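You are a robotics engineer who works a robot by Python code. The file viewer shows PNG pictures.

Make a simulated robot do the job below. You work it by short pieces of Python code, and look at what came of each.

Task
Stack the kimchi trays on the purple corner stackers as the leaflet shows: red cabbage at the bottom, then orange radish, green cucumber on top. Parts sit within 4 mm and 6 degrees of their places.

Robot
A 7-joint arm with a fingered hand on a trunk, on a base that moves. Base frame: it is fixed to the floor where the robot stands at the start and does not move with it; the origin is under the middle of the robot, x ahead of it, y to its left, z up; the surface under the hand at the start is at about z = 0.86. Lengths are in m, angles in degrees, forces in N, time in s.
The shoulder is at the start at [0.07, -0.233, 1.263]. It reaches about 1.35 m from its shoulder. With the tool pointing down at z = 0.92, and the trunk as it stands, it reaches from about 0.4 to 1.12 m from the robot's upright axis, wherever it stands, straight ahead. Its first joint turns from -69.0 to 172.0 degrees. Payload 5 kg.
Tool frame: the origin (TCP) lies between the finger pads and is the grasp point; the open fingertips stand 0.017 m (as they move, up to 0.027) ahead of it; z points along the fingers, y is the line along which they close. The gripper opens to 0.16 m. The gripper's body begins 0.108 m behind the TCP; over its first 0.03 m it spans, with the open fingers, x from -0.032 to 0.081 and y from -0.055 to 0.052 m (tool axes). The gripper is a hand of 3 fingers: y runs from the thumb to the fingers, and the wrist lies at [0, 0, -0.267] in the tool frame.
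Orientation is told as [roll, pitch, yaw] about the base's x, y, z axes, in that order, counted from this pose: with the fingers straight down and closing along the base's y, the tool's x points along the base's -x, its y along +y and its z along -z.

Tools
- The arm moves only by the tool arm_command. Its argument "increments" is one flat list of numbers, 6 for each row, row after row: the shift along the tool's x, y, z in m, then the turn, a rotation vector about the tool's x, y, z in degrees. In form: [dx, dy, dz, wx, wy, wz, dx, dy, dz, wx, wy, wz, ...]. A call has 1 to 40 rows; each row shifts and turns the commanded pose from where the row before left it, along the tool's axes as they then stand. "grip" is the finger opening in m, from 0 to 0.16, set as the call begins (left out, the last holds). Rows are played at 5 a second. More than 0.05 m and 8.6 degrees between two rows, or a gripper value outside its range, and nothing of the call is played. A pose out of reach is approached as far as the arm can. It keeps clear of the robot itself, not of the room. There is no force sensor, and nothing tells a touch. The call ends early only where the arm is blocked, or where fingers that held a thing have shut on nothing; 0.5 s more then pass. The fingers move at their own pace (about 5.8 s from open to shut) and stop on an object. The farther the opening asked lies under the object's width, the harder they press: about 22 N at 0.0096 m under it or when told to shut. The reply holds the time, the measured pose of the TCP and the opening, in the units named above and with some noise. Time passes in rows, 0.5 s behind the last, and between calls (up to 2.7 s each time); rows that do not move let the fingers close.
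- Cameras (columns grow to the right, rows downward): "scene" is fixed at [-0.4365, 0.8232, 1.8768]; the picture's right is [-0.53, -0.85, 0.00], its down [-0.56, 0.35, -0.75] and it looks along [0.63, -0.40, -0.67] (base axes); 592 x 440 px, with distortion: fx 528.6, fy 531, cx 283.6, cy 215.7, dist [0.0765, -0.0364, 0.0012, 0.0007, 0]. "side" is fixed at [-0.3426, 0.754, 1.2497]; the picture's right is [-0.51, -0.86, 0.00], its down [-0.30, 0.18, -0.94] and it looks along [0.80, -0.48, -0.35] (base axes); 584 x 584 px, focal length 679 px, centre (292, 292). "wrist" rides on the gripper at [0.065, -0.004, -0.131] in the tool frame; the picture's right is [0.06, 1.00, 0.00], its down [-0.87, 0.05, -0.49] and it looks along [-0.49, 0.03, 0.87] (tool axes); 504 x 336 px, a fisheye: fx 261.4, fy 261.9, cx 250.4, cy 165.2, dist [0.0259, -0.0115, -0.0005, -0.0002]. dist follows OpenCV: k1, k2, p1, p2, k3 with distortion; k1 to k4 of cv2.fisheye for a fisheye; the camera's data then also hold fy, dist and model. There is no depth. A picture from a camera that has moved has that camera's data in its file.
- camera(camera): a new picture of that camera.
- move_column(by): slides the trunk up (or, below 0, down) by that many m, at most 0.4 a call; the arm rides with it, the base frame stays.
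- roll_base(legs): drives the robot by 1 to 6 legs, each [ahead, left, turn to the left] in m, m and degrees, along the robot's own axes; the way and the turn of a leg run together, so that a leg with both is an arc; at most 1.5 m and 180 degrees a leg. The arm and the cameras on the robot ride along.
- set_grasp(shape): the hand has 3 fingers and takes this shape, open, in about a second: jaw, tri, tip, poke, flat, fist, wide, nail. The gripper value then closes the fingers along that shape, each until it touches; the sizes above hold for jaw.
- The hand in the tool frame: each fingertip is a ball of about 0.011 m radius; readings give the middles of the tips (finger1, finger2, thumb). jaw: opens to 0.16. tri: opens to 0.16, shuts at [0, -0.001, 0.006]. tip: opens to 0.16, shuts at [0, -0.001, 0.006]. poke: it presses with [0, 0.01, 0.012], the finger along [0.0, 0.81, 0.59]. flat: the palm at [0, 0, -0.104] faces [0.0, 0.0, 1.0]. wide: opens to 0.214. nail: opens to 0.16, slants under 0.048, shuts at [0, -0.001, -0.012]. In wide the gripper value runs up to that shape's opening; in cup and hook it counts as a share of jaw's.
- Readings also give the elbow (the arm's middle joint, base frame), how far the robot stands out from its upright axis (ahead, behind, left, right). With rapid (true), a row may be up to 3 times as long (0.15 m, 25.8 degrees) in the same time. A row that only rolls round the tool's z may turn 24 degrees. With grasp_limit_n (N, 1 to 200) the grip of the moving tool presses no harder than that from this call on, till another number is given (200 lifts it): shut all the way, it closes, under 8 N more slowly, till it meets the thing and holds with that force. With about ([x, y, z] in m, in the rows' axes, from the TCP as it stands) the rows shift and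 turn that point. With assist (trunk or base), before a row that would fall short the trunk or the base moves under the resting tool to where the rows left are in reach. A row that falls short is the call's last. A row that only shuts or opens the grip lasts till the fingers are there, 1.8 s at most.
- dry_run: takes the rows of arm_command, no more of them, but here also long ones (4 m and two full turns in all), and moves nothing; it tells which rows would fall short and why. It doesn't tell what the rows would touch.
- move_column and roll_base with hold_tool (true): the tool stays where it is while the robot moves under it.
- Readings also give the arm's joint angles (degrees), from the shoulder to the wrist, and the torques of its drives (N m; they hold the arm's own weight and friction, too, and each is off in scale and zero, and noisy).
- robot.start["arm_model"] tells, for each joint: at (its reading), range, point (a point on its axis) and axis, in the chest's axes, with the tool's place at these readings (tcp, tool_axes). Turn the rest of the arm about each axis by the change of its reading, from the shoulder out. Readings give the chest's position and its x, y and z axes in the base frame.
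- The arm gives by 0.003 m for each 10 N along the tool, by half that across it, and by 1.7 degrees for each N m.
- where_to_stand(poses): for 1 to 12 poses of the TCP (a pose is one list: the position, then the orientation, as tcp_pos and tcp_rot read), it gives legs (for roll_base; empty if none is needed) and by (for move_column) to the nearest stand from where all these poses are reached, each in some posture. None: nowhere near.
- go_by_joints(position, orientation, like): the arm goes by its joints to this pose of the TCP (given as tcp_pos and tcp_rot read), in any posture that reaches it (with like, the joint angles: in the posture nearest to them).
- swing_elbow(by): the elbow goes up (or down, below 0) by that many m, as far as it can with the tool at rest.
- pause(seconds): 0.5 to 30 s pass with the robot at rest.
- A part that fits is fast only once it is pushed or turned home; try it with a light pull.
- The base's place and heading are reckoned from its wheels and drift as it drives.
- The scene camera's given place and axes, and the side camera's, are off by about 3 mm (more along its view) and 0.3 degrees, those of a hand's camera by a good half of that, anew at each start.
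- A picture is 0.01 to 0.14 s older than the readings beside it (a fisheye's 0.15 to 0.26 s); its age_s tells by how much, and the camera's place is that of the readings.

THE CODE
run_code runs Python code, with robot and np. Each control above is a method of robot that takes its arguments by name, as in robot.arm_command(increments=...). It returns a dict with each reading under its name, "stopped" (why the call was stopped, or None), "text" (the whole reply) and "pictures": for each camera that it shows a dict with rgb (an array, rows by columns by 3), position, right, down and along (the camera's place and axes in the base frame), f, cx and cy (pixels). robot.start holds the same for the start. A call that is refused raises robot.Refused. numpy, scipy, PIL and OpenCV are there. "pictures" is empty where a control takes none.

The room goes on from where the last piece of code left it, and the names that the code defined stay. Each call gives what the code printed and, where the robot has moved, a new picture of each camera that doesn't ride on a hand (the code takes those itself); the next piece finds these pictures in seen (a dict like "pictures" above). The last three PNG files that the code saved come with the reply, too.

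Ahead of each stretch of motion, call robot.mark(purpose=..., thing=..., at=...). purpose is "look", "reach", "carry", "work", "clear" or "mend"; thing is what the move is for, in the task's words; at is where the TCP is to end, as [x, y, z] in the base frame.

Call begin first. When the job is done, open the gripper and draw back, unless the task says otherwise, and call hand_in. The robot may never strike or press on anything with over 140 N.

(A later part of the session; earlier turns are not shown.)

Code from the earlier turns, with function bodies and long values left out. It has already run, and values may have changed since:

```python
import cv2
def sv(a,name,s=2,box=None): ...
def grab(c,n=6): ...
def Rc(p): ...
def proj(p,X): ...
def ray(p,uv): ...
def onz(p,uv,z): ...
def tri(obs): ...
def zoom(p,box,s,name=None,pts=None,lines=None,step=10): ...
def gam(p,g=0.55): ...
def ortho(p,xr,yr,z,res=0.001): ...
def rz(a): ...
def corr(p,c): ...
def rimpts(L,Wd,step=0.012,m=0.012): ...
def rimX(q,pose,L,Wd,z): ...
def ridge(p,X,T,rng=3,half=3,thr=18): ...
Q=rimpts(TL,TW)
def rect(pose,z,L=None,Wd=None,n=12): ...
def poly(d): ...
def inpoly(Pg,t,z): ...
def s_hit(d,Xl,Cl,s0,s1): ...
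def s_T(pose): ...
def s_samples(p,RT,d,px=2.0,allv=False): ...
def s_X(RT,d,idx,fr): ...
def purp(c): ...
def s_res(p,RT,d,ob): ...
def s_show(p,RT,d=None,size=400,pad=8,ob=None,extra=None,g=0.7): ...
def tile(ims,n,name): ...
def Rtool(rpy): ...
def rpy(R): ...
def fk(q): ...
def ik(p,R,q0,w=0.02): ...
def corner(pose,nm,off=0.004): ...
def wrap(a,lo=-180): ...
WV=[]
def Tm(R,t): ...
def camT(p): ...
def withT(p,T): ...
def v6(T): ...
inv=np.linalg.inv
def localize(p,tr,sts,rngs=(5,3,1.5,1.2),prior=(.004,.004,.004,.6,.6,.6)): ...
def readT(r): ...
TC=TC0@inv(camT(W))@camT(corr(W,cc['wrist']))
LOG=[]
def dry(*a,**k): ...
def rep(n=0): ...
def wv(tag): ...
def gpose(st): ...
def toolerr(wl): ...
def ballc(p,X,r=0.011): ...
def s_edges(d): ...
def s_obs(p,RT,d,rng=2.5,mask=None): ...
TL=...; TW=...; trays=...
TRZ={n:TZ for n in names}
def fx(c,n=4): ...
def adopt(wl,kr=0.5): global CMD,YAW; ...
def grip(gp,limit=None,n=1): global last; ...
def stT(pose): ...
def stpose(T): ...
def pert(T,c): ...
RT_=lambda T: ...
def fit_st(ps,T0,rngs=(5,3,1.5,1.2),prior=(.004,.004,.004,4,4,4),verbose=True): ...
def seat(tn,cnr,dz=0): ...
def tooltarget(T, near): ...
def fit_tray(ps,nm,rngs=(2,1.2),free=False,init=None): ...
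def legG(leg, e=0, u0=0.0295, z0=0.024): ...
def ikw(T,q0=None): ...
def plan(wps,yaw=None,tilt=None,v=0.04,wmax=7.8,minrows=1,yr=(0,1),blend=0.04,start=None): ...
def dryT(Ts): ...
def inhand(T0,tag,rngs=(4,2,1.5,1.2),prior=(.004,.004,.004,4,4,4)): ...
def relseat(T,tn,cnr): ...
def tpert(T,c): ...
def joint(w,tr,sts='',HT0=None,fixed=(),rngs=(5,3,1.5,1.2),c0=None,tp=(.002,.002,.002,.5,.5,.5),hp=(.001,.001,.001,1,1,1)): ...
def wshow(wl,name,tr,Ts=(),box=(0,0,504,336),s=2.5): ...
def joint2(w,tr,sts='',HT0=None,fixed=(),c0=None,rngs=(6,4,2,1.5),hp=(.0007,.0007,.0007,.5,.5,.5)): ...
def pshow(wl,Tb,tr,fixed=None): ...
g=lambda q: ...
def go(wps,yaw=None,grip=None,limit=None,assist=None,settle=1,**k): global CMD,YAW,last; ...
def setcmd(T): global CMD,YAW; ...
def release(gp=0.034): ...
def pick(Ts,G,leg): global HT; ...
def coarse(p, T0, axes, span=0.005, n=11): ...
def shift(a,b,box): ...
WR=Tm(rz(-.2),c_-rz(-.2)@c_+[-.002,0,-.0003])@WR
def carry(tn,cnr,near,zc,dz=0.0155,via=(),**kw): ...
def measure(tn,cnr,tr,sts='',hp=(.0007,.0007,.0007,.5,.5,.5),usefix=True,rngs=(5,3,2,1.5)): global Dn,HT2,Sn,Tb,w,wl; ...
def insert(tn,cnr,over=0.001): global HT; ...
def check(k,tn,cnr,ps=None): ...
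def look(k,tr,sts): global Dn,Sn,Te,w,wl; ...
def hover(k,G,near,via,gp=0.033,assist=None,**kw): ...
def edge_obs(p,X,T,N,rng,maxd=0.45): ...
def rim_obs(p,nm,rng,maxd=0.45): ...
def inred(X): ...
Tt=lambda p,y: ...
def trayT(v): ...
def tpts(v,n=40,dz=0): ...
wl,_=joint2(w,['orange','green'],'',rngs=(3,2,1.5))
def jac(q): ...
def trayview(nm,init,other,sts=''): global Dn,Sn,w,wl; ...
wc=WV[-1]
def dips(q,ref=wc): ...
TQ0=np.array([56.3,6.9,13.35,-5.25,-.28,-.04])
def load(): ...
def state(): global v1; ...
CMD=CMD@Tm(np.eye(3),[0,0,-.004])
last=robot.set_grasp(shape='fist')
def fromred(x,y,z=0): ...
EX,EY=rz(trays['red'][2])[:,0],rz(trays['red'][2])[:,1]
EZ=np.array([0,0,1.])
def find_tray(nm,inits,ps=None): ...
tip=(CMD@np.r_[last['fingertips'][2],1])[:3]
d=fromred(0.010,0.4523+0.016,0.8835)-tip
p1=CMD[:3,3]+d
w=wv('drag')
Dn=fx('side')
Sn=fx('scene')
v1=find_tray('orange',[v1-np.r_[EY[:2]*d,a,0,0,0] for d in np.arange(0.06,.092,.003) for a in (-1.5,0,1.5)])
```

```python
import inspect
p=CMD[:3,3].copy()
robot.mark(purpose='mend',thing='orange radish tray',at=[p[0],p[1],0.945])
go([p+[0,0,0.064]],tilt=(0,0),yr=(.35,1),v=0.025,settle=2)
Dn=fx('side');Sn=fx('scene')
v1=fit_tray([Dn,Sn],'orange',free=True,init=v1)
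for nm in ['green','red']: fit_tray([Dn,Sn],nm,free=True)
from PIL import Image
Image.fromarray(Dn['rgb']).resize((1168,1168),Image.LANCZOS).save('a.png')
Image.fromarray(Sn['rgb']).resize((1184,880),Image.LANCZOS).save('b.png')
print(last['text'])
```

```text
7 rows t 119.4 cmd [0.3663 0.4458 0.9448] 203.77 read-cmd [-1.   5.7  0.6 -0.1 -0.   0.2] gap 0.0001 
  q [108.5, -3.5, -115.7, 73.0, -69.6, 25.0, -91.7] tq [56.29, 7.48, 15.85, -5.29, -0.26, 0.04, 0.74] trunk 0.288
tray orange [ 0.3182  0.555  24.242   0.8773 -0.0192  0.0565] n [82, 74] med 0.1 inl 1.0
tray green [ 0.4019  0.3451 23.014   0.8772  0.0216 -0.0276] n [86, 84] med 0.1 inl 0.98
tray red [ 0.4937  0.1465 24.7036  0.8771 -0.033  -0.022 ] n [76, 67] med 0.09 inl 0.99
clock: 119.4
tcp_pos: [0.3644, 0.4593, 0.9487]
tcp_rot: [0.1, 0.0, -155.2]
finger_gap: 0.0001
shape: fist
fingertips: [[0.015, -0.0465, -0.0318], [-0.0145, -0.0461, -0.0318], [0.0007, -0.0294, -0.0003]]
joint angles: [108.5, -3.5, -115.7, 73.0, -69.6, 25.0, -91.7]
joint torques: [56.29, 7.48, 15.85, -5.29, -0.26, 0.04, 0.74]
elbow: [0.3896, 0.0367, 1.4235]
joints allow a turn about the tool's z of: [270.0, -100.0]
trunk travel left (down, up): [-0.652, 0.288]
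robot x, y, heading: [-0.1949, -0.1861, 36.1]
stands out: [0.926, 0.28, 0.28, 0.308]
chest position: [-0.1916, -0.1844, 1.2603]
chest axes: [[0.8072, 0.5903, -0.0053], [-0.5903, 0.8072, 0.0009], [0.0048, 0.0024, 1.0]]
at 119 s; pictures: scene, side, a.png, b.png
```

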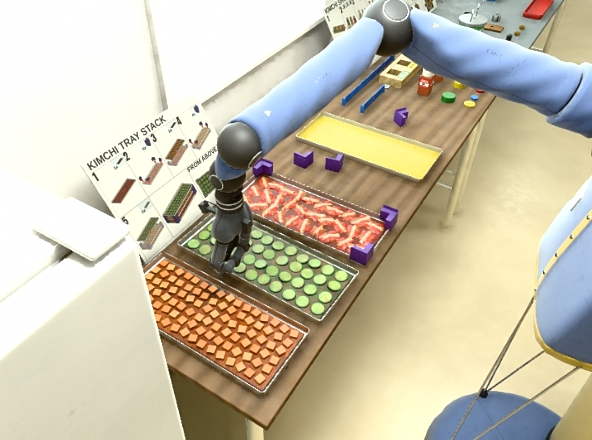

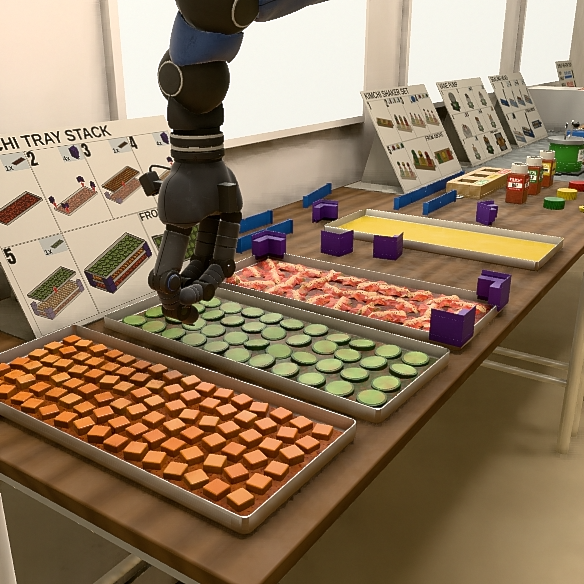

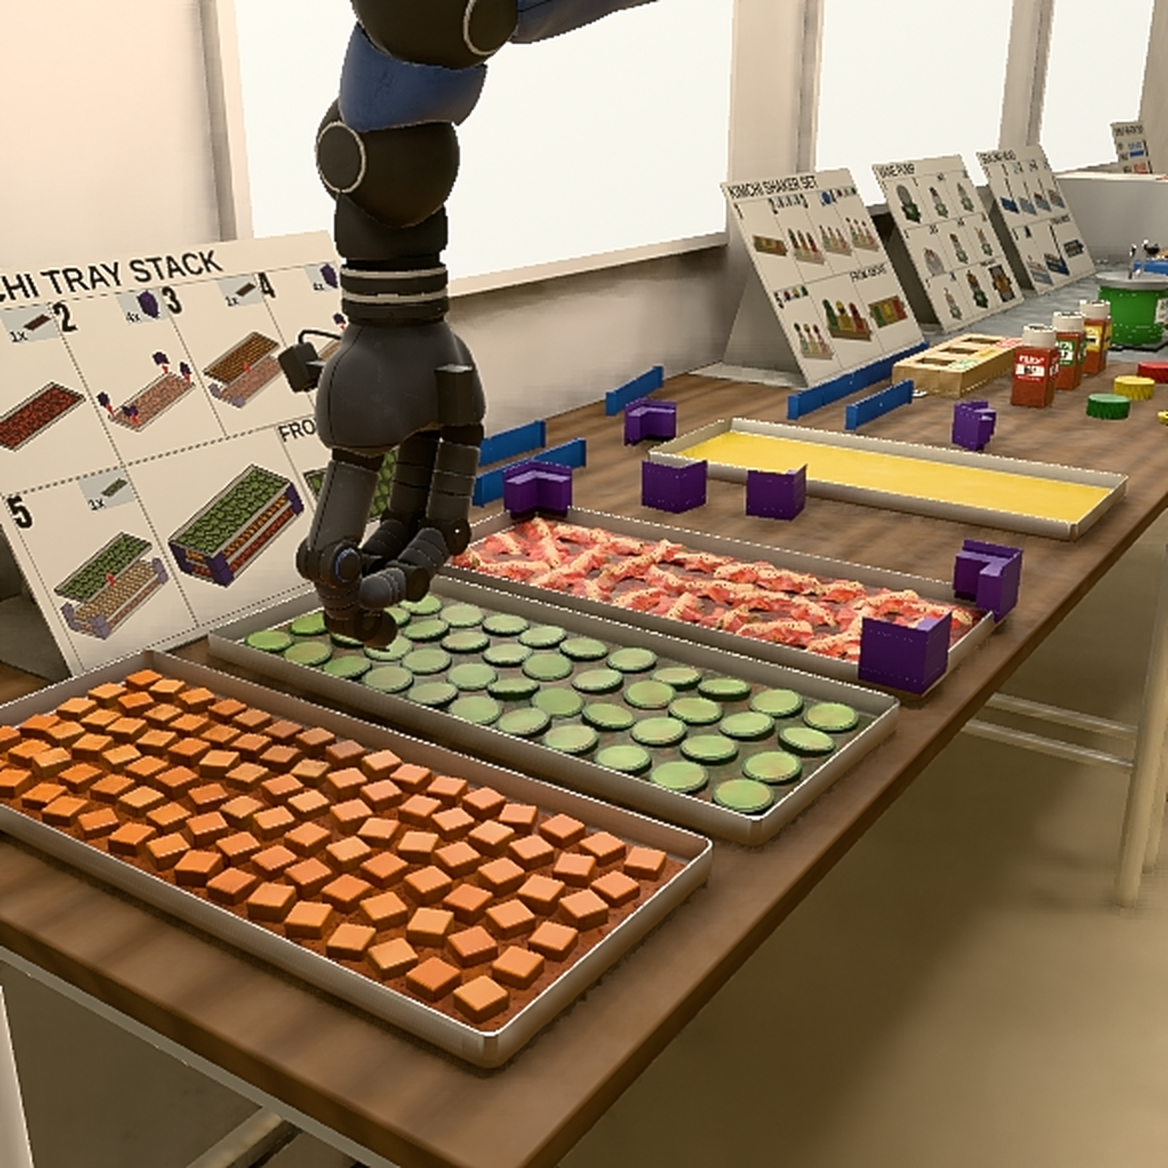

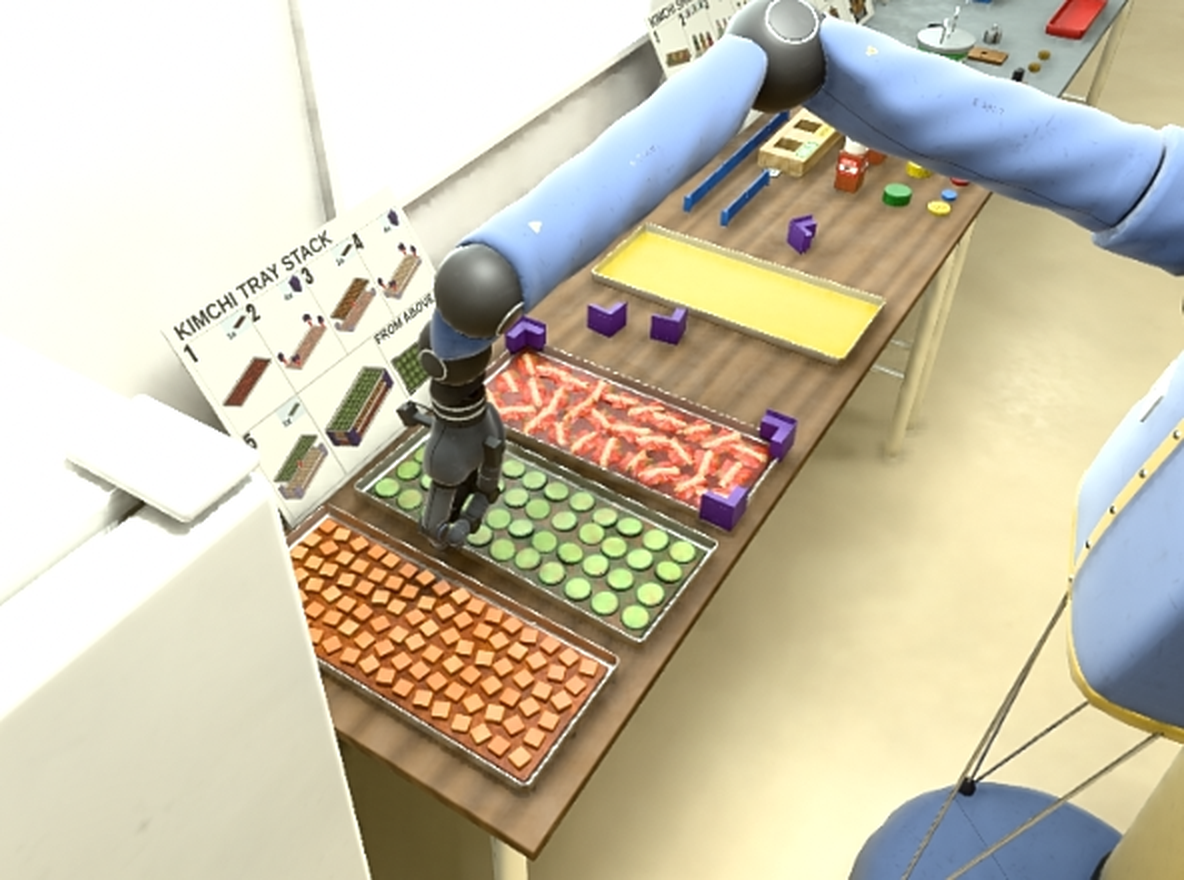

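```python
trays['orange']=v1[:3].copy()
def load2(r):
    J=jac(r['joint angles'])[:6,:3];sg=np.array([.8,.5,.4,.4,.07,.06]);return np.round(np.linalg.lstsq(J/sg[:,None],(np.array(r['joint torques'][:6])-TQ0)/sg,rcond=None)[0],1)
for C,r in LOG[-42:]:
    M=WR@readT(r)
    print(r['clock'],r['shape'],np.round(C[:3,3],4),'rd',np.round((M[:3,3]-C[:3,3])*1e3,1),'gap',r['finger_gap'],(np.array(r['fingertips'])[:,1:]*1e3).round(1).ravel(),load2(r))
```

```text
48.9 jaw [ 0.4914 -0.0186  0.8885] rd [-0.9  1.  -1.6] gap 0.0335 [ 27.4   5.5  27.    6.6 -28.1   3.7] [-1.8  0.9 -3.8]
49.7 jaw [ 0.4914 -0.0186  0.8885] rd [-0.9  1.1 -1.3] gap 0.0165 [ 18.    6.   18.    6.7 -19.3   3.8] [-1.5  0.9 -4.4]
53.2 jaw [ 0.3478 -0.0206  0.9142] rd [-2.3  1.8  0.4] gap 0.0164 [ 18.    6.   16.3   6.5 -19.1   3.9] [ -1.5   0.1 -13.1]
54.7 jaw [ 0.3479 -0.0201  0.8972] rd [-1.7  1.4  0.3] gap 0.0162 [ 18.    6.   16.3   6.5 -19.1   3.9] [ -1.   -2.  -14.5]
56.0 jaw [ 0.3479 -0.0201  0.8972] rd [-2.   1.4  0.2] gap 0.0302 [ 24.8   6.   24.9   7.5 -27.7   4.6] [ -1.7  -0.5 -11.4]
61.4 jaw [ 0.7834 -0.5068  0.9405] rd [-3.1  1.4 -0.3] gap 0.0327 [ 26.7   5.7  26.7   7.2 -29.4   4.9] [-1.   2.  25.9]
62.9 jaw [ 0.7834 -0.5068  0.8885] rd [-2.3 -2.5  0.2] gap 0.0327 [ 26.7   5.7  26.7   7.2 -29.4   4.9] [-0.3  2.6 15.5]
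64.0 jaw [ 0.7834 -0.5068  0.8885] rd [-2.2 -2.4  0.1] gap 0.016 [ 18.    5.9  17.5   7.3 -17.5   4.3] [-0.6  2.4 16.2]
69.3 jaw [0.7149 0.149  0.9141] rd [ 3.9 -1.   2.4] gap 0.016 [ 18.    5.9  17.5   7.3 -18.9   4. ] [-0.9  1.2  3.4]
70.9 jaw [0.715  0.149  0.8979] rd [-2.5  1.5  0.2] gap 0.0162 [ 18.    5.9  17.5   7.3 -17.9   4.2] [-0.8  1.  -2.7]
72.1 jaw [0.715  0.149  0.8979] rd [-3.   0.7 -2.4] gap 0.031 [ 25.    6.3  24.5   6.1 -26.7   5.5] [-1.2  1.   3. ]
77.4 jaw [0.3152 0.5475 0.92  ] rd [1.3 1.9 1.4] gap 0.16 [ 91.1   6.6  89.6   6.8 -91.7   5.4] [ 0.1  0.1 -0.2]
78.3 wide [0.3152 0.5475 0.92  ] rd [1.6 1.7 1.5] gap 0.2131 [ 117.1  -11.5  117.   -11.2 -118.2  -15.2] [ 0.2 -0.2  0.4]
80.3 wide [0.3152 0.5475 0.869 ] rd [-2.   3.7 -1.4] gap 0.198 [ 108.8   -6.1  109.2   -5.4 -110.9   -8.1] [-0.3  0.  -0.8]
81.6 wide [0.3155 0.5468 0.8672] rd [-0.8  3.1  1.7] gap 0.191 [ 106.1   -2.9  104.9   -3.  -104.2   -3.4] [ 0.4  0.9 -3. ]
83.1 wide [0.3155 0.5468 0.8772] rd [-1.1  3.5 -2.3] gap 0.1887 [ 103.3   -2.2  102.4   -2.  -103.9   -3.6] [-1.5 -1.9  8.5]
84.2 wide [0.3155 0.5468 0.8772] rd [-0.5  3.2  0.6] gap 0.194 [ 108.2   -4.8  108.2   -4.6 -110.3   -6.6] [ 0.  -0.1  0.2]
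85.1 wide [0.3155 0.5468 0.8667] rd [-1.2  1.4  0.7] gap 0.1949 [ 108.4   -6.6  108.7   -6.8 -111.3   -6.2] [-0.1  0.2  0.2]
86.1 wide [0.3155 0.5468 0.8667] rd [-0.8  2.9  0.9] gap 0.1895 [ 104.1   -2.8  104.6   -3.2 -104.8   -4.1] [-0.1 -1.4 -2.5]
86.9 wide [0.3155 0.5468 0.8667] rd [-0.8  2.8  0.9] gap 0.1898 [ 104.1   -2.8  104.6   -3.2 -106.2   -3.6] [ 0.2 -1.  -2.4]
87.7 wide [0.3155 0.5468 0.8667] rd [-0.8  2.8  0.9] gap 0.1898 [ 104.1   -2.8  104.6   -3.2 -106.2   -3.6] [-0.  -1.1 -2.4]
89.0 wide [0.3155 0.5468 0.8727] rd [ 0.4  2.4 -3.6] gap 0.1889 [ 104.3   -1.8  104.6   -3.2 -104.8   -2.4] [ 0.3 -0.  12.4]
90.3 wide [0.3155 0.5468 0.8767] rd [-0.8  4.2 -1.5] gap 0.1874 [ 103.2   -2.4  103.4   -2.2 -103.8   -3. ] [ 0.8  1.5 10.4]
91.4 wide [0.3155 0.5468 0.8767] rd [0.2 4.  0.1] gap 0.1963 [ 108.1   -6.4  108.2   -6.1 -109.9   -7.4] [ 0.1 -0.1 -0.1]
92.2 wide [0.3166 0.5479 0.8668] rd [0.5 2.7 0.6] gap 0.1948 [ 109.3   -5.6  109.2   -6.  -109.9   -7.4] [-0.2  0.2  0.6]
93.2 wide [0.3166 0.5479 0.8668] rd [-0.7  1.7  1. ] gap 0.1866 [ 104.2   -1.8  104.    -1.6 -105.9   -4. ] [ 0.   0.7 -3. ]
94.2 wide [0.3166 0.5479 0.8668] rd [-0.7  1.7  1. ] gap 0.1867 [ 104.2   -1.8  104.    -1.6 -105.9   -4. ] [ 0.   0.2 -3.1]
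95.9 wide [0.3166 0.5479 0.8758] rd [ 0.1  5.6 -2.6] gap 0.1862 [ 104.2   -1.8  104.    -1.6 -104.1   -2.9] [-0.3 -1.8 11. ]
96.8 wide [0.3166 0.5479 0.8758] rd [-0.   5.4 -2.4] gap 0.1861 [ 103.4   -2.3  103.    -1.6 -104.1   -2.9] [-0.7 -1.6  9.9]
98.0 wide [0.3166 0.5479 0.8758] rd [-0.4  2.9  0.4] gap 0.2003 [ 109.3   -5.5  109.    -5.8 -110.3   -8. ] [ 0.   0.2 -0.2]
98.9 wide [0.3164 0.5491 0.8688] rd [-0.1  3.3  0.2] gap 0.2005 [ 108.6   -7.2  109.    -5.8 -111.5   -8.1] [-0.   0.   0.1]
101.1 wide [0.3164 0.5491 0.864 ] rd [0.4 3.5 5. ] gap 0.1939 [ 104.1   -3.5  104.4   -3.5 -104.4   -3.1] [  1.3   0.9 -11.7]
102.6 wide [0.3164 0.5491 0.871 ] rd [ 0.6  3.5 -2. ] gap 0.1939 [ 104.4   -3.4  104.    -2.7 -104.4   -3.1] [0.7 1.  4.3]
103.7 wide [0.3164 0.5491 0.871 ] rd [0.7 3.5 0.7] gap 0.1994 [ 108.2   -6.2  108.4   -6.8 -107.7   -6.8] [ 0.1 -0.  -1. ]
104.6 wide [0.3165 0.549  0.8648] rd [0.6 2.9 0.5] gap 0.1979 [ 109.7   -7.4  110.6   -6.1 -110.7   -7.7] [-0.1  0.3 -0.5]
106.8 wide [0.3165 0.549  0.8688] rd [ 0.4  3.1 -0.7] gap 0.1914 [ 105.1   -3.1  105.4   -3.2 -105.2   -3.8] [1.1 1.3 4.6]
107.7 jaw [0.3165 0.549  0.8688] rd [0.8 3.2 1.4] gap 0.1601 [ 106.3   -1.2  105.3   -2.3 -106.1   -2.5] [ 1.5  0.9 -4.4]
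108.7 jaw [0.3165 0.549  0.8688] rd [-0.1  3.5  2.1] gap 0.1601 [ 104.8   -1.4  105.1   -1.8 -103.6   -1.6] [ 1.9  0.8 -4.9]
110.3 fist [0.3165 0.549  0.8688] rd [12.8 -1.3 22.5] gap 0.0001 [-31.9 -13.4 -32.6 -14.4 -23.4   7.5] [ -7.2  10.  -12.3]
114.0 fist [0.3312 0.5221 0.8808] rd [-2.2  4.4  4.7] gap 0.0001 [-45.2 -26.9 -45.  -28.3 -27.    0.6] [ 3.3 -5.2 -9.1]
116.7 fist [0.3663 0.4458 0.8808] rd [-2.7  5.4  6.3] gap 0.0001 [-45.2 -29.  -45.  -28.3 -29.4   0.4] [ 2.5 -7.3 -7.8]
119.4 fist [0.3663 0.4458 0.9448] rd [-1.   5.7  0.6] gap 0.0001 [-46.5 -31.8 -46.1 -31.8 -29.4  -0.3] [-0.5 -0.   3. ]
at 119 s; pictures: none, as the robot has not moved
```

```python
for i,q in enumerate(WV[-22:]):
    try: d=dips(q)
    except Exception as e: d=np.zeros(4)
    print(i-22,q['tag'],q['read']['clock'],q['read']['shape'],q['cmd'][2,3].round(4),q['read']['finger_gap'],d,round(d[2]-d[0],2))
print(wc['read']['clock'])
Image.fromarray(wc['rgb']).resize((1512,1008),Image.LANCZOS).save('a.png')
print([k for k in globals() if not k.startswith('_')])
```

```text
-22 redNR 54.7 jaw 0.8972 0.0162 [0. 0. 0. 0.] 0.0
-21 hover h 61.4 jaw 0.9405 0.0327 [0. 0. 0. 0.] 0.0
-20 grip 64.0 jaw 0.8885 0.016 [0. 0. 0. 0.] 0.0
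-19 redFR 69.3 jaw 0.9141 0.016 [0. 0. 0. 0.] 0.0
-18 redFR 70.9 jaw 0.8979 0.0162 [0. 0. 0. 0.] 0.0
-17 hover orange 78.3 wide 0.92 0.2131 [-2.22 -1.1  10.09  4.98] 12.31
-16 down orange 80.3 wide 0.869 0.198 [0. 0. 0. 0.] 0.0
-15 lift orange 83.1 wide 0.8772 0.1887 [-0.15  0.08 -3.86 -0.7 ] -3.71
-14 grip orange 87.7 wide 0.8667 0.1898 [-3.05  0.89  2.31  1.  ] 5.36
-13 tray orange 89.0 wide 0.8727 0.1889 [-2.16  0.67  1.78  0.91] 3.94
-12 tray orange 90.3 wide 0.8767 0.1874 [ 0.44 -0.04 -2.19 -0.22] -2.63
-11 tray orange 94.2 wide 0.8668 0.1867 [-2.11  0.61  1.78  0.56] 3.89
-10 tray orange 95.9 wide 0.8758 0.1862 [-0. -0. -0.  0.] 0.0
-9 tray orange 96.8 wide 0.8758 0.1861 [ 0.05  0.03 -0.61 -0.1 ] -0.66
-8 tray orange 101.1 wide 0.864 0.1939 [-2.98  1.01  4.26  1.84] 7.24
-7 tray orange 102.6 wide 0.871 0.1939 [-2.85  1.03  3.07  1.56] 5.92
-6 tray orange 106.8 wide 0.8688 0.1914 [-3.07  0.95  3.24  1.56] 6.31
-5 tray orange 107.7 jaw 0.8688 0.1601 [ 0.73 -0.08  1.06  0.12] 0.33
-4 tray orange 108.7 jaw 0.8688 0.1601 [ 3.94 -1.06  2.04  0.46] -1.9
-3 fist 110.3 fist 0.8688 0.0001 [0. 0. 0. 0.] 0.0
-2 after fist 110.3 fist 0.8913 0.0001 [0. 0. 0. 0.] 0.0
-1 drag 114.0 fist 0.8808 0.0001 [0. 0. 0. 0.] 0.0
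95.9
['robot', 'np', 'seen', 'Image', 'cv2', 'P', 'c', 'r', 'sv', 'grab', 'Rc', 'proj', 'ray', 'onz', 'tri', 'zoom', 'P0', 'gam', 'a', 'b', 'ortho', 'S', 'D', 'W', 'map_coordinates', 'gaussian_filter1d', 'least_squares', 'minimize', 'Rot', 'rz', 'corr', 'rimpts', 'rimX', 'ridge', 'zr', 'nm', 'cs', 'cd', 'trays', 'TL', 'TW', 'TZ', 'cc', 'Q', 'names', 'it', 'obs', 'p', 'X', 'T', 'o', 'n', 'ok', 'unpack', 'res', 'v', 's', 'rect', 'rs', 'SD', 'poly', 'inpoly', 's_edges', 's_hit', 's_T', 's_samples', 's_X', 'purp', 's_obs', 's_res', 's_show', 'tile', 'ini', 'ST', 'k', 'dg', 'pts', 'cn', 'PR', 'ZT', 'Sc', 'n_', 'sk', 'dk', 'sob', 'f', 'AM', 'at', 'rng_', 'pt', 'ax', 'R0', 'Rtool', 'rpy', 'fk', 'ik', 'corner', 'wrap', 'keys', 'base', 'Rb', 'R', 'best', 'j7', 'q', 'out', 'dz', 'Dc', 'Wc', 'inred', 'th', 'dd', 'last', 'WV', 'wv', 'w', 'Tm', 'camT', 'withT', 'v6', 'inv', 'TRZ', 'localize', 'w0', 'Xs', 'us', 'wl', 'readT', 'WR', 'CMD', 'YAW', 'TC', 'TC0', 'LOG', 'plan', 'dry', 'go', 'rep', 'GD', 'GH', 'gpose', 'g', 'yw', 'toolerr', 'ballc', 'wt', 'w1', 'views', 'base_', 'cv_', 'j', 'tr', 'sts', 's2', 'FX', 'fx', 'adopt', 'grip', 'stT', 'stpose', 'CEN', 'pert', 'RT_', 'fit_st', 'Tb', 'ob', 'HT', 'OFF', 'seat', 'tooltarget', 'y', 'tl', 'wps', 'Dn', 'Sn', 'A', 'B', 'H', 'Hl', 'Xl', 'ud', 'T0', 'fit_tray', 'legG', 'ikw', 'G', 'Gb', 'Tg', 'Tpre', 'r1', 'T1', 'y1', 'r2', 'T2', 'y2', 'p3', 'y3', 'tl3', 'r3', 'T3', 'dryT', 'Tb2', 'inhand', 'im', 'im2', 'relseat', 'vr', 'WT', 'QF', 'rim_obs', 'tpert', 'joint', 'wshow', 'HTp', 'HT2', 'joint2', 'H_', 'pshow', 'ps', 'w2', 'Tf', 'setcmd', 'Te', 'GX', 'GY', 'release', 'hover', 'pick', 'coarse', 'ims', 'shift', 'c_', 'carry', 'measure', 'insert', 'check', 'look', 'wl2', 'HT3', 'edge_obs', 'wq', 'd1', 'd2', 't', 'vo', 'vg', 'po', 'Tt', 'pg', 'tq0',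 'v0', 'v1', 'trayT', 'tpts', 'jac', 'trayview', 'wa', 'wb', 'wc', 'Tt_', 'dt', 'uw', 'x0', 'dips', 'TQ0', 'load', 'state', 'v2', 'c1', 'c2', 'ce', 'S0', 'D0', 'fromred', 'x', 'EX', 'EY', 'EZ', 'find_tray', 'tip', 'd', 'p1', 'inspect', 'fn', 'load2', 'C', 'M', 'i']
at 119 s; pictures: a.png
```

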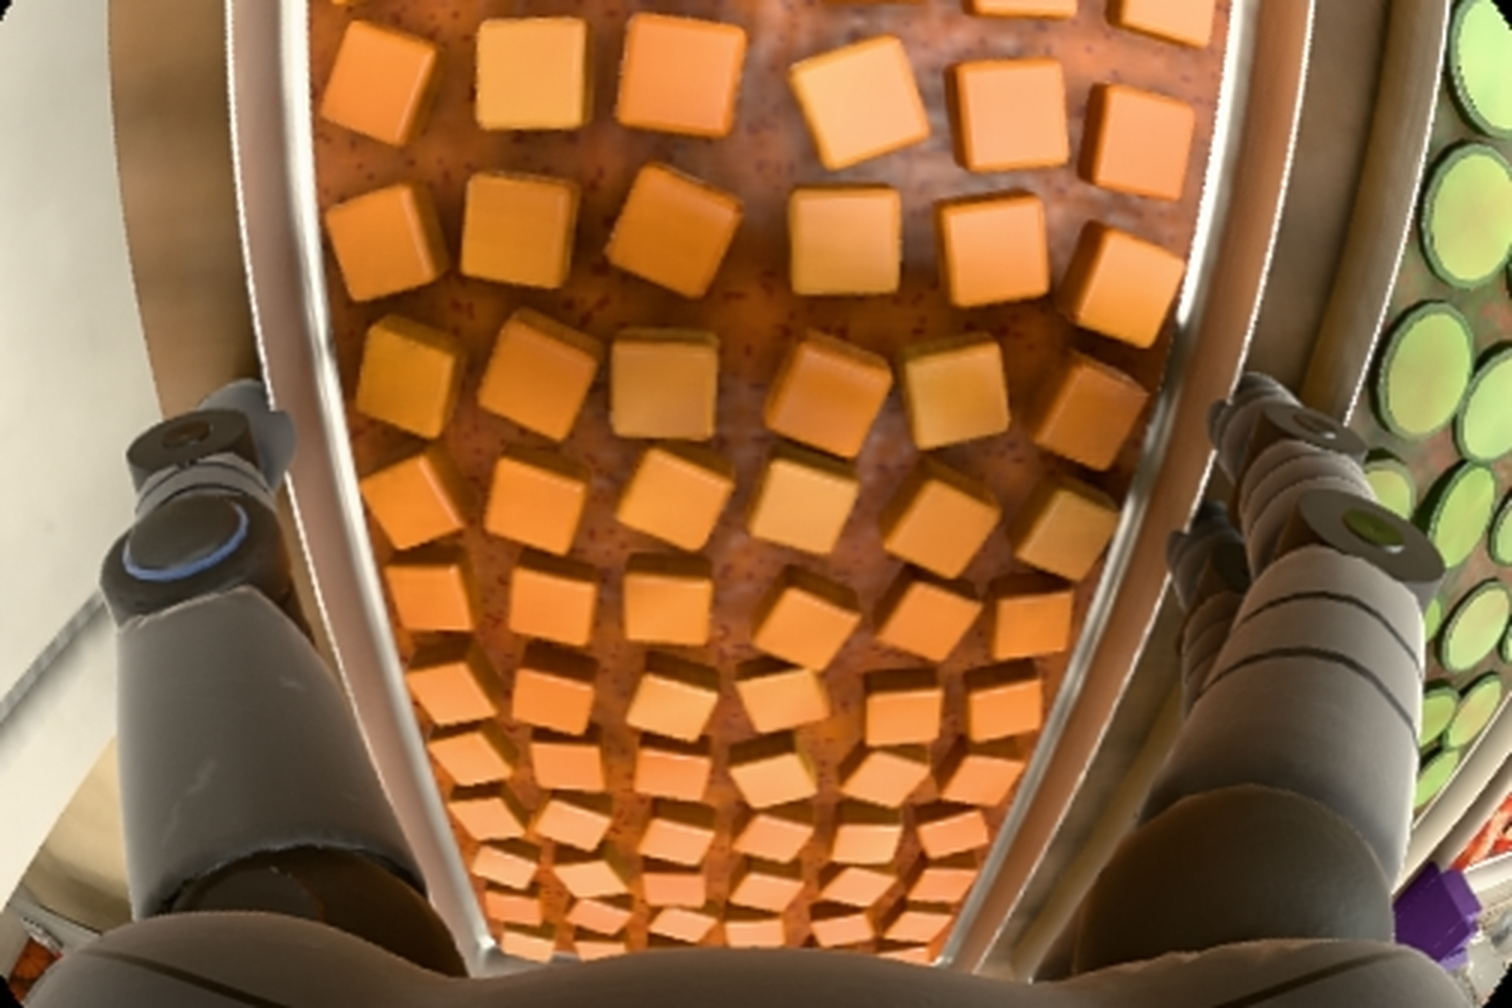

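```python
TRZ['orange']=v1[3]
robot.mark(purpose='reach',thing='orange radish tray',at=[v1[0],v1[1],0.868])
last=robot.set_grasp(shape='wide');rep()
CMD[:3,3]+=[-0.0014,0.0025,0]
go([[v1[0],v1[1],0.94],[v1[0],v1[1],0.895]],yaw=v1[2]+180,tilt=(0,0),grip=0.204,v=0.03,settle=3,blend=0.03)
v1=trayview('orange',v1,['green']);print(np.round(toolerr(wl),2))
wshow(wl,'a.png',['orange','green'],[],s=2)
```

```text
0 rows t 120.3 cmd [0.3663 0.4458 0.9448] 203.77 read-cmd [-0.8  5.4  0.5 -0.2 -0.1  0.2] gap 0.1598 
  q [108.5, -3.5, -115.7, 73.1, -69.6, 25.0, -91.7] tq [56.68, 7.95, 16.17, -5.15, -0.31, 0.05, 0.76] trunk 0.288
11 rows t 123.3 cmd [0.3182 0.555  0.895 ] 204.24 read-cmd [-0.1  1.9 -0.1 -0.2 -0.1 -0.3] gap 0.2016 
  q [103.0, -17.9, -120.1, 52.5, -69.5, 29.9, -95.9] tq [55.26, 8.12, 12.27, -6.6, -0.33, 0.08, 0.73] trunk 0.288
tray orange [ 0.3181  0.5551 24.2615  0.8774 -0.025   0.0574] n [76, 59] med 0.09 inl 1.0
joint [(99, 0.27, 1.0), (69, 0.73, 0.99)] 
  tool [-0.46 -1.24 -1.02 -0.2   0.03 -0.04] hand [0. 0. 0. 0. 0. 0.]
rim above tcp -16.6
[-0.46 -1.24 -1.02 -0.2   0.03 -0.04]
at 123 s; pictures: scene, side, a.png
```

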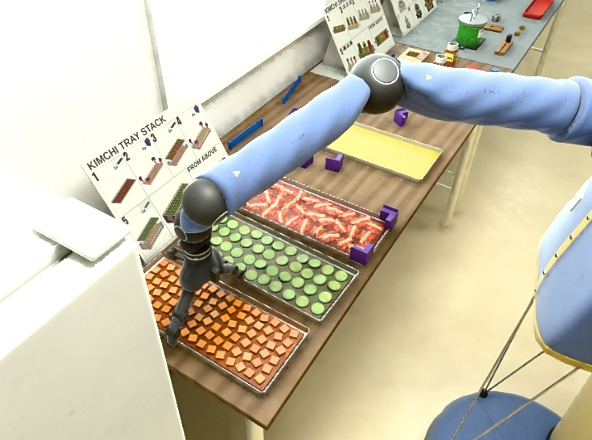

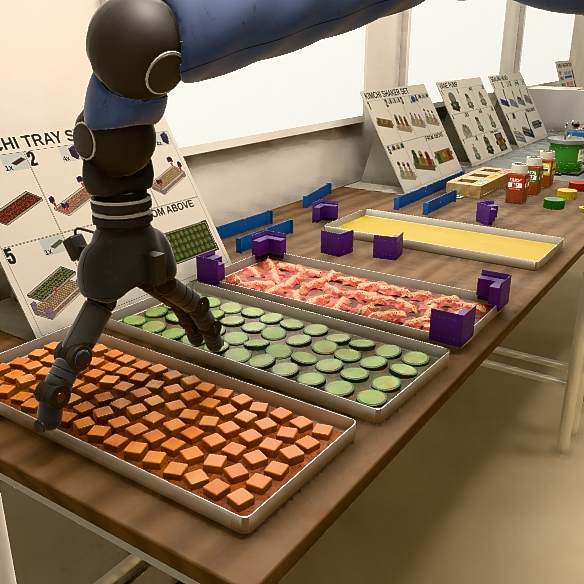

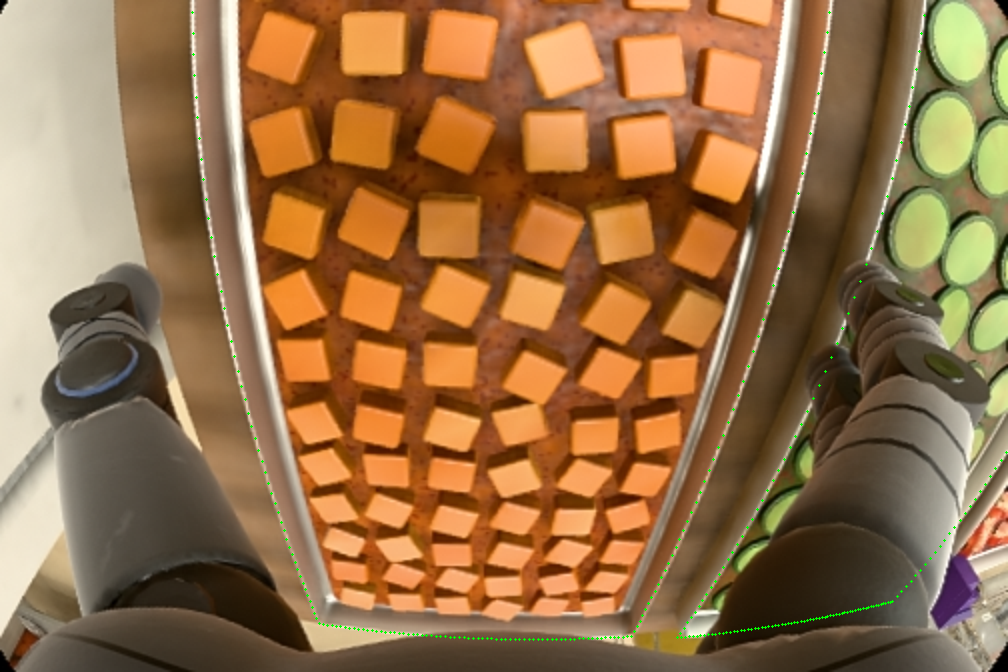

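```python
adopt(wl,0.5);TQ0=np.array(last['joint torques'][:6])
pc=np.r_[v1[:2],0]+CMD[:3,1]*[1,1,0]*0.001
go([[pc[0],pc[1],v1[3]-0.005]],yaw=v1[2]+180,tilt=(0,0),grip=0.198,v=0.012,settle=1)
print(load(),last['fingertips'])
def rows_z(dzs,**kw):
    global last,CMD
    last=robot.arm_command(increments=sum([[0,0,d,0,0,0] for d in dzs],[]),**kw)
    CMD=CMD.copy();CMD[:3,3]+=CMD[:3,2]*sum(dzs);print(last['stopped']);rep(len(dzs))
rows_z([.0025,.0025,.002,.002,.0015],grip=0,grasp_limit_n=200)
state()
```

```text
adopt [-0.46 -1.24 -1.02 -0.2   0.03 -0.04]
5 rows t 124.5 cmd [0.3185 0.5542 0.8724] 204.26 read-cmd [ 0.7  1.4  1.  -0.2 -0.1  0.1] gap 0.1999 
  q [101.6, -18.1, -120.8, 52.0, -68.6, 29.2, -96.3] tq [55.24, 7.65, 12.18, -6.1, -0.22, -0.06, 0.8] trunk 0.288
[ 0.2  0.5 -1. ] [[0.0148, 0.1108, -0.0077], [-0.0146, 0.1103, -0.0075], [0.0, -0.1116, -0.0079]]
None
5 rows t 125.9 cmd [0.3185 0.5542 0.8619] 204.26 read-cmd [ 1.   2.9  5.  -0.4 -0.2  0.1] gap 0.1922 
  q [101.0, -18.5, -121.3, 51.2, -68.4, 29.3, -96.6] tq [49.13, 6.5, 9.9, -5.26, -0.12, -0.14, 0.7] trunk 0.288
tray orange [ 0.318   0.5551 24.2701  0.8774 -0.0204  0.0613] n [69, 59] med 0.1 inl 0.97
joint [(26, 0.01, 1.0), (9, 0.28, 1.0)] 
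  tool [-0.16  0.33  2.03  1.05 -0.2  -0.14] hand [0. 0. 0. 0. 0. 0.]
rim above tcp 13.5
LOAD [ 0.6  0.9 -8.6] span at depth 9: 2.0 [-5.19  1.66  1.    0.72] [[0.0149, 0.1038, -0.0026], [-0.0152, 0.104, -0.0022], [0.0009, -0.1064, -0.0052]]
at 126 s; pictures: scene, side
```

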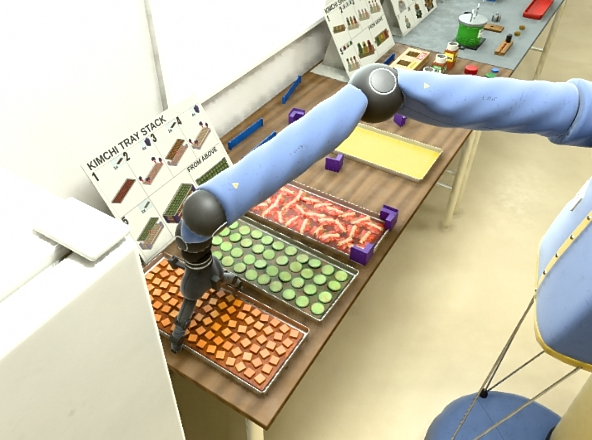

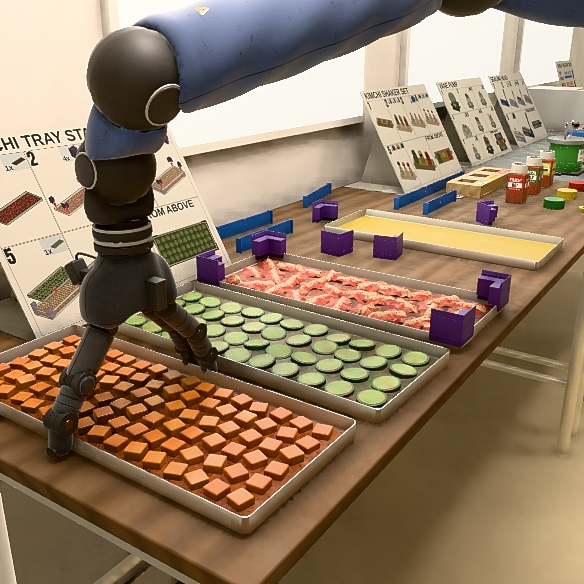

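```python
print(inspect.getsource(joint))
def trayview(nm,init,other,sts=''):
    global w,Dn,Sn,wl
    w=wv('tray '+nm);Dn=fx('side');Sn=fx('scene')
    v=fit_tray([Dn,Sn],nm,free=True,init=init,rngs=(4,3,2,1.2));trays[nm]=v[:3];TRZ[nm]=v[3]
    dz=(WR@readT(last))[2,3]-CMD[2,3]-0.0008
    wl,_=joint2(w,[nm]+other,sts,rngs=(5,4,3,2,1.5),c0=np.array([0,0,dz,0,0,0]));print('rim above tcp',round((v[3]-(camT(wl)@inv(TC))[2,3])*1e3,1))
    return v
state();wshow(wl,'a.png',['orange','green'],[],s=2)
```

```text
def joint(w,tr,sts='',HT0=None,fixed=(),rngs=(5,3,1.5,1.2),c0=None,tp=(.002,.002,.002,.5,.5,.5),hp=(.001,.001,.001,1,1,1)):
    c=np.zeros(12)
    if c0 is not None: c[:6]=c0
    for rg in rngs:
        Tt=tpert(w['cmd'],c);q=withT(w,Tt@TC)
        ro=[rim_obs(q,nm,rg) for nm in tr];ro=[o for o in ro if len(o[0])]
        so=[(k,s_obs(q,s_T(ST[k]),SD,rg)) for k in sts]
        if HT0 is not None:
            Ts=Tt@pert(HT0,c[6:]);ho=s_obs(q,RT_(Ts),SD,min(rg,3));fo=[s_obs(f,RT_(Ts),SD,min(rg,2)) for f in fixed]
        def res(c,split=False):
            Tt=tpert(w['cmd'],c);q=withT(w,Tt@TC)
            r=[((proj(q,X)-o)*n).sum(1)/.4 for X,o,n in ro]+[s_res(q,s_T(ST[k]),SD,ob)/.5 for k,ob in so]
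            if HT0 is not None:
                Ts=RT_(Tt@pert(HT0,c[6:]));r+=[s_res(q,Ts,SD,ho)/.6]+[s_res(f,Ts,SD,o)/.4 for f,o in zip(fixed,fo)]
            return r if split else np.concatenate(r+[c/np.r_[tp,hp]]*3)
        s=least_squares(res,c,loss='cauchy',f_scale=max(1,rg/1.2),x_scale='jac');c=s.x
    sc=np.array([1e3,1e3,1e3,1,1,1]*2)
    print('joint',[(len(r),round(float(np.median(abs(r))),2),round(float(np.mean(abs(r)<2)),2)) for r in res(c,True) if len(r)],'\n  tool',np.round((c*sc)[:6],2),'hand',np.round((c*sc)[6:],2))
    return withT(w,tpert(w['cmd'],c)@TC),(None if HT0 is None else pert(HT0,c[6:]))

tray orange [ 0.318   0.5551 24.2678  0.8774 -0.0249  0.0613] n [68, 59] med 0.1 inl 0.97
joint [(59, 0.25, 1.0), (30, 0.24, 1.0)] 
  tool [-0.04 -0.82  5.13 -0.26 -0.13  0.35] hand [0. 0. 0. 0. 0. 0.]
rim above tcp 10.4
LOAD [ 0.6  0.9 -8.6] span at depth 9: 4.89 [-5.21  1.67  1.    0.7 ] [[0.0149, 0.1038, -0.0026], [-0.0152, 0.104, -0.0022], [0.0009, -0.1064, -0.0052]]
at 126 s; pictures: a.png
```

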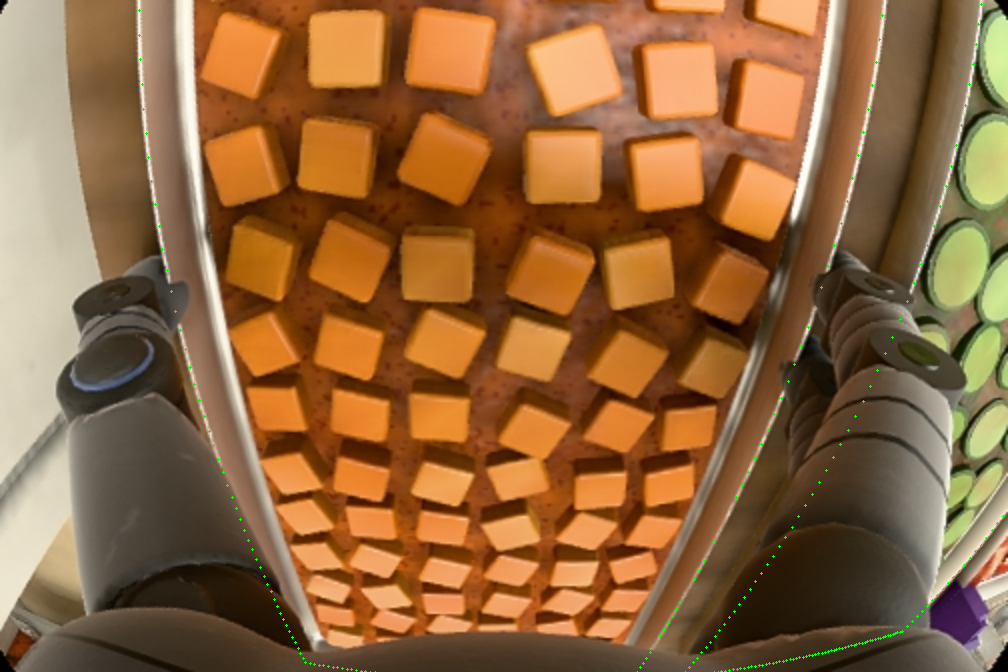

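```python
robot.mark(purpose='carry',thing='orange radish tray',at=[trays['red'][0],trays['red'][1],0.915])
rows_z([-.004,-.004,-.003,-.002,-.001,0])
state()
```

```text
None
6 rows t 127.2 cmd [0.3185 0.5542 0.8759] 204.26 read-cmd [ 0.7  2.5 -3.7 -0.2 -0.2  0.2] gap 0.19 
  q [101.7, -18.1, -120.9, 52.0, -68.6, 29.2, -96.4] tq [64.98, 8.81, 15.59, -9.23, 0.04, -0.18, 0.76] trunk 0.288
tray orange [ 0.3181  0.5551 24.2579  0.8774 -0.0089  0.06  ] n [72, 59] med 0.1 inl 0.99
joint [(73, 0.24, 1.0), (31, 0.23, 1.0)] 
  tool [ 0.13 -1.29 -2.93 -0.31 -0.12  0.33] hand [0. 0. 0. 0. 0. 0.]
rim above tcp 4.4
LOAD [ 0.3  1.4 11.3] span at depth 9: 8.86 [-4.03  1.56  0.57  0.35] [[0.0157, 0.101, -0.0014], [-0.0145, 0.1021, -0.002], [0.0008, -0.1056, -0.0047]]
at 127 s; pictures: scene, side
```

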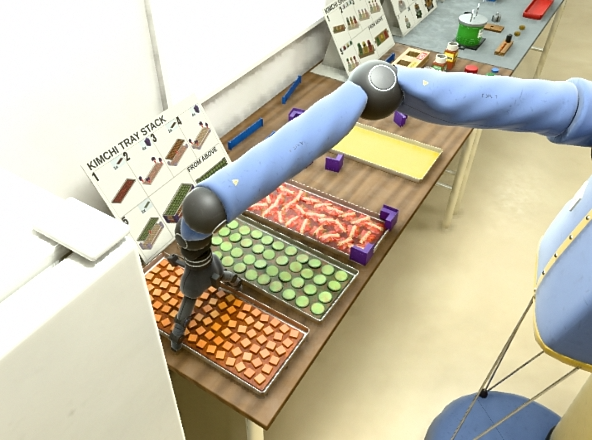

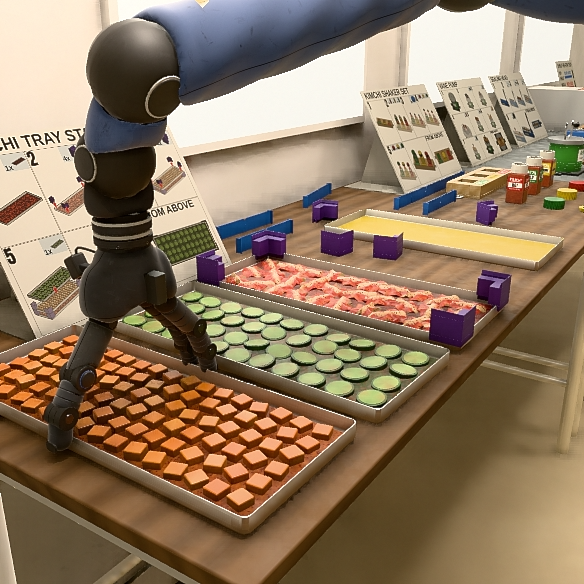

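```python
sel=[q for q in WV if q['read']['clock'] in (80.3,89.0,94.2,95.9,125.9,127.2)]
print([q['read']['clock'] for q in sel])
sel=[sel[i] for i in (0,1,2,3,-2,-1)]
rowsI=[np.hstack([cv2.resize((255*(q['rgb'][110:210,a:a+90]/255.)**.6).astype(np.uint8),None,fx=3,fy=3,interpolation=cv2.INTER_CUBIC) for q in sel]) for a in (25,385)]
Image.fromarray(np.vstack(rowsI)).save('a.png')
Image.fromarray((255*(Dn['rgb'][240:480,20:260]/255.)**.5).astype(np.uint8)).resize((1200,1200),Image.LANCZOS).save('b.png')
```

```text
[80.3, 89.0, 94.2, 95.9, 125.9, 125.9, 127.2]
at 127 s; pictures: a.png, b.png
```

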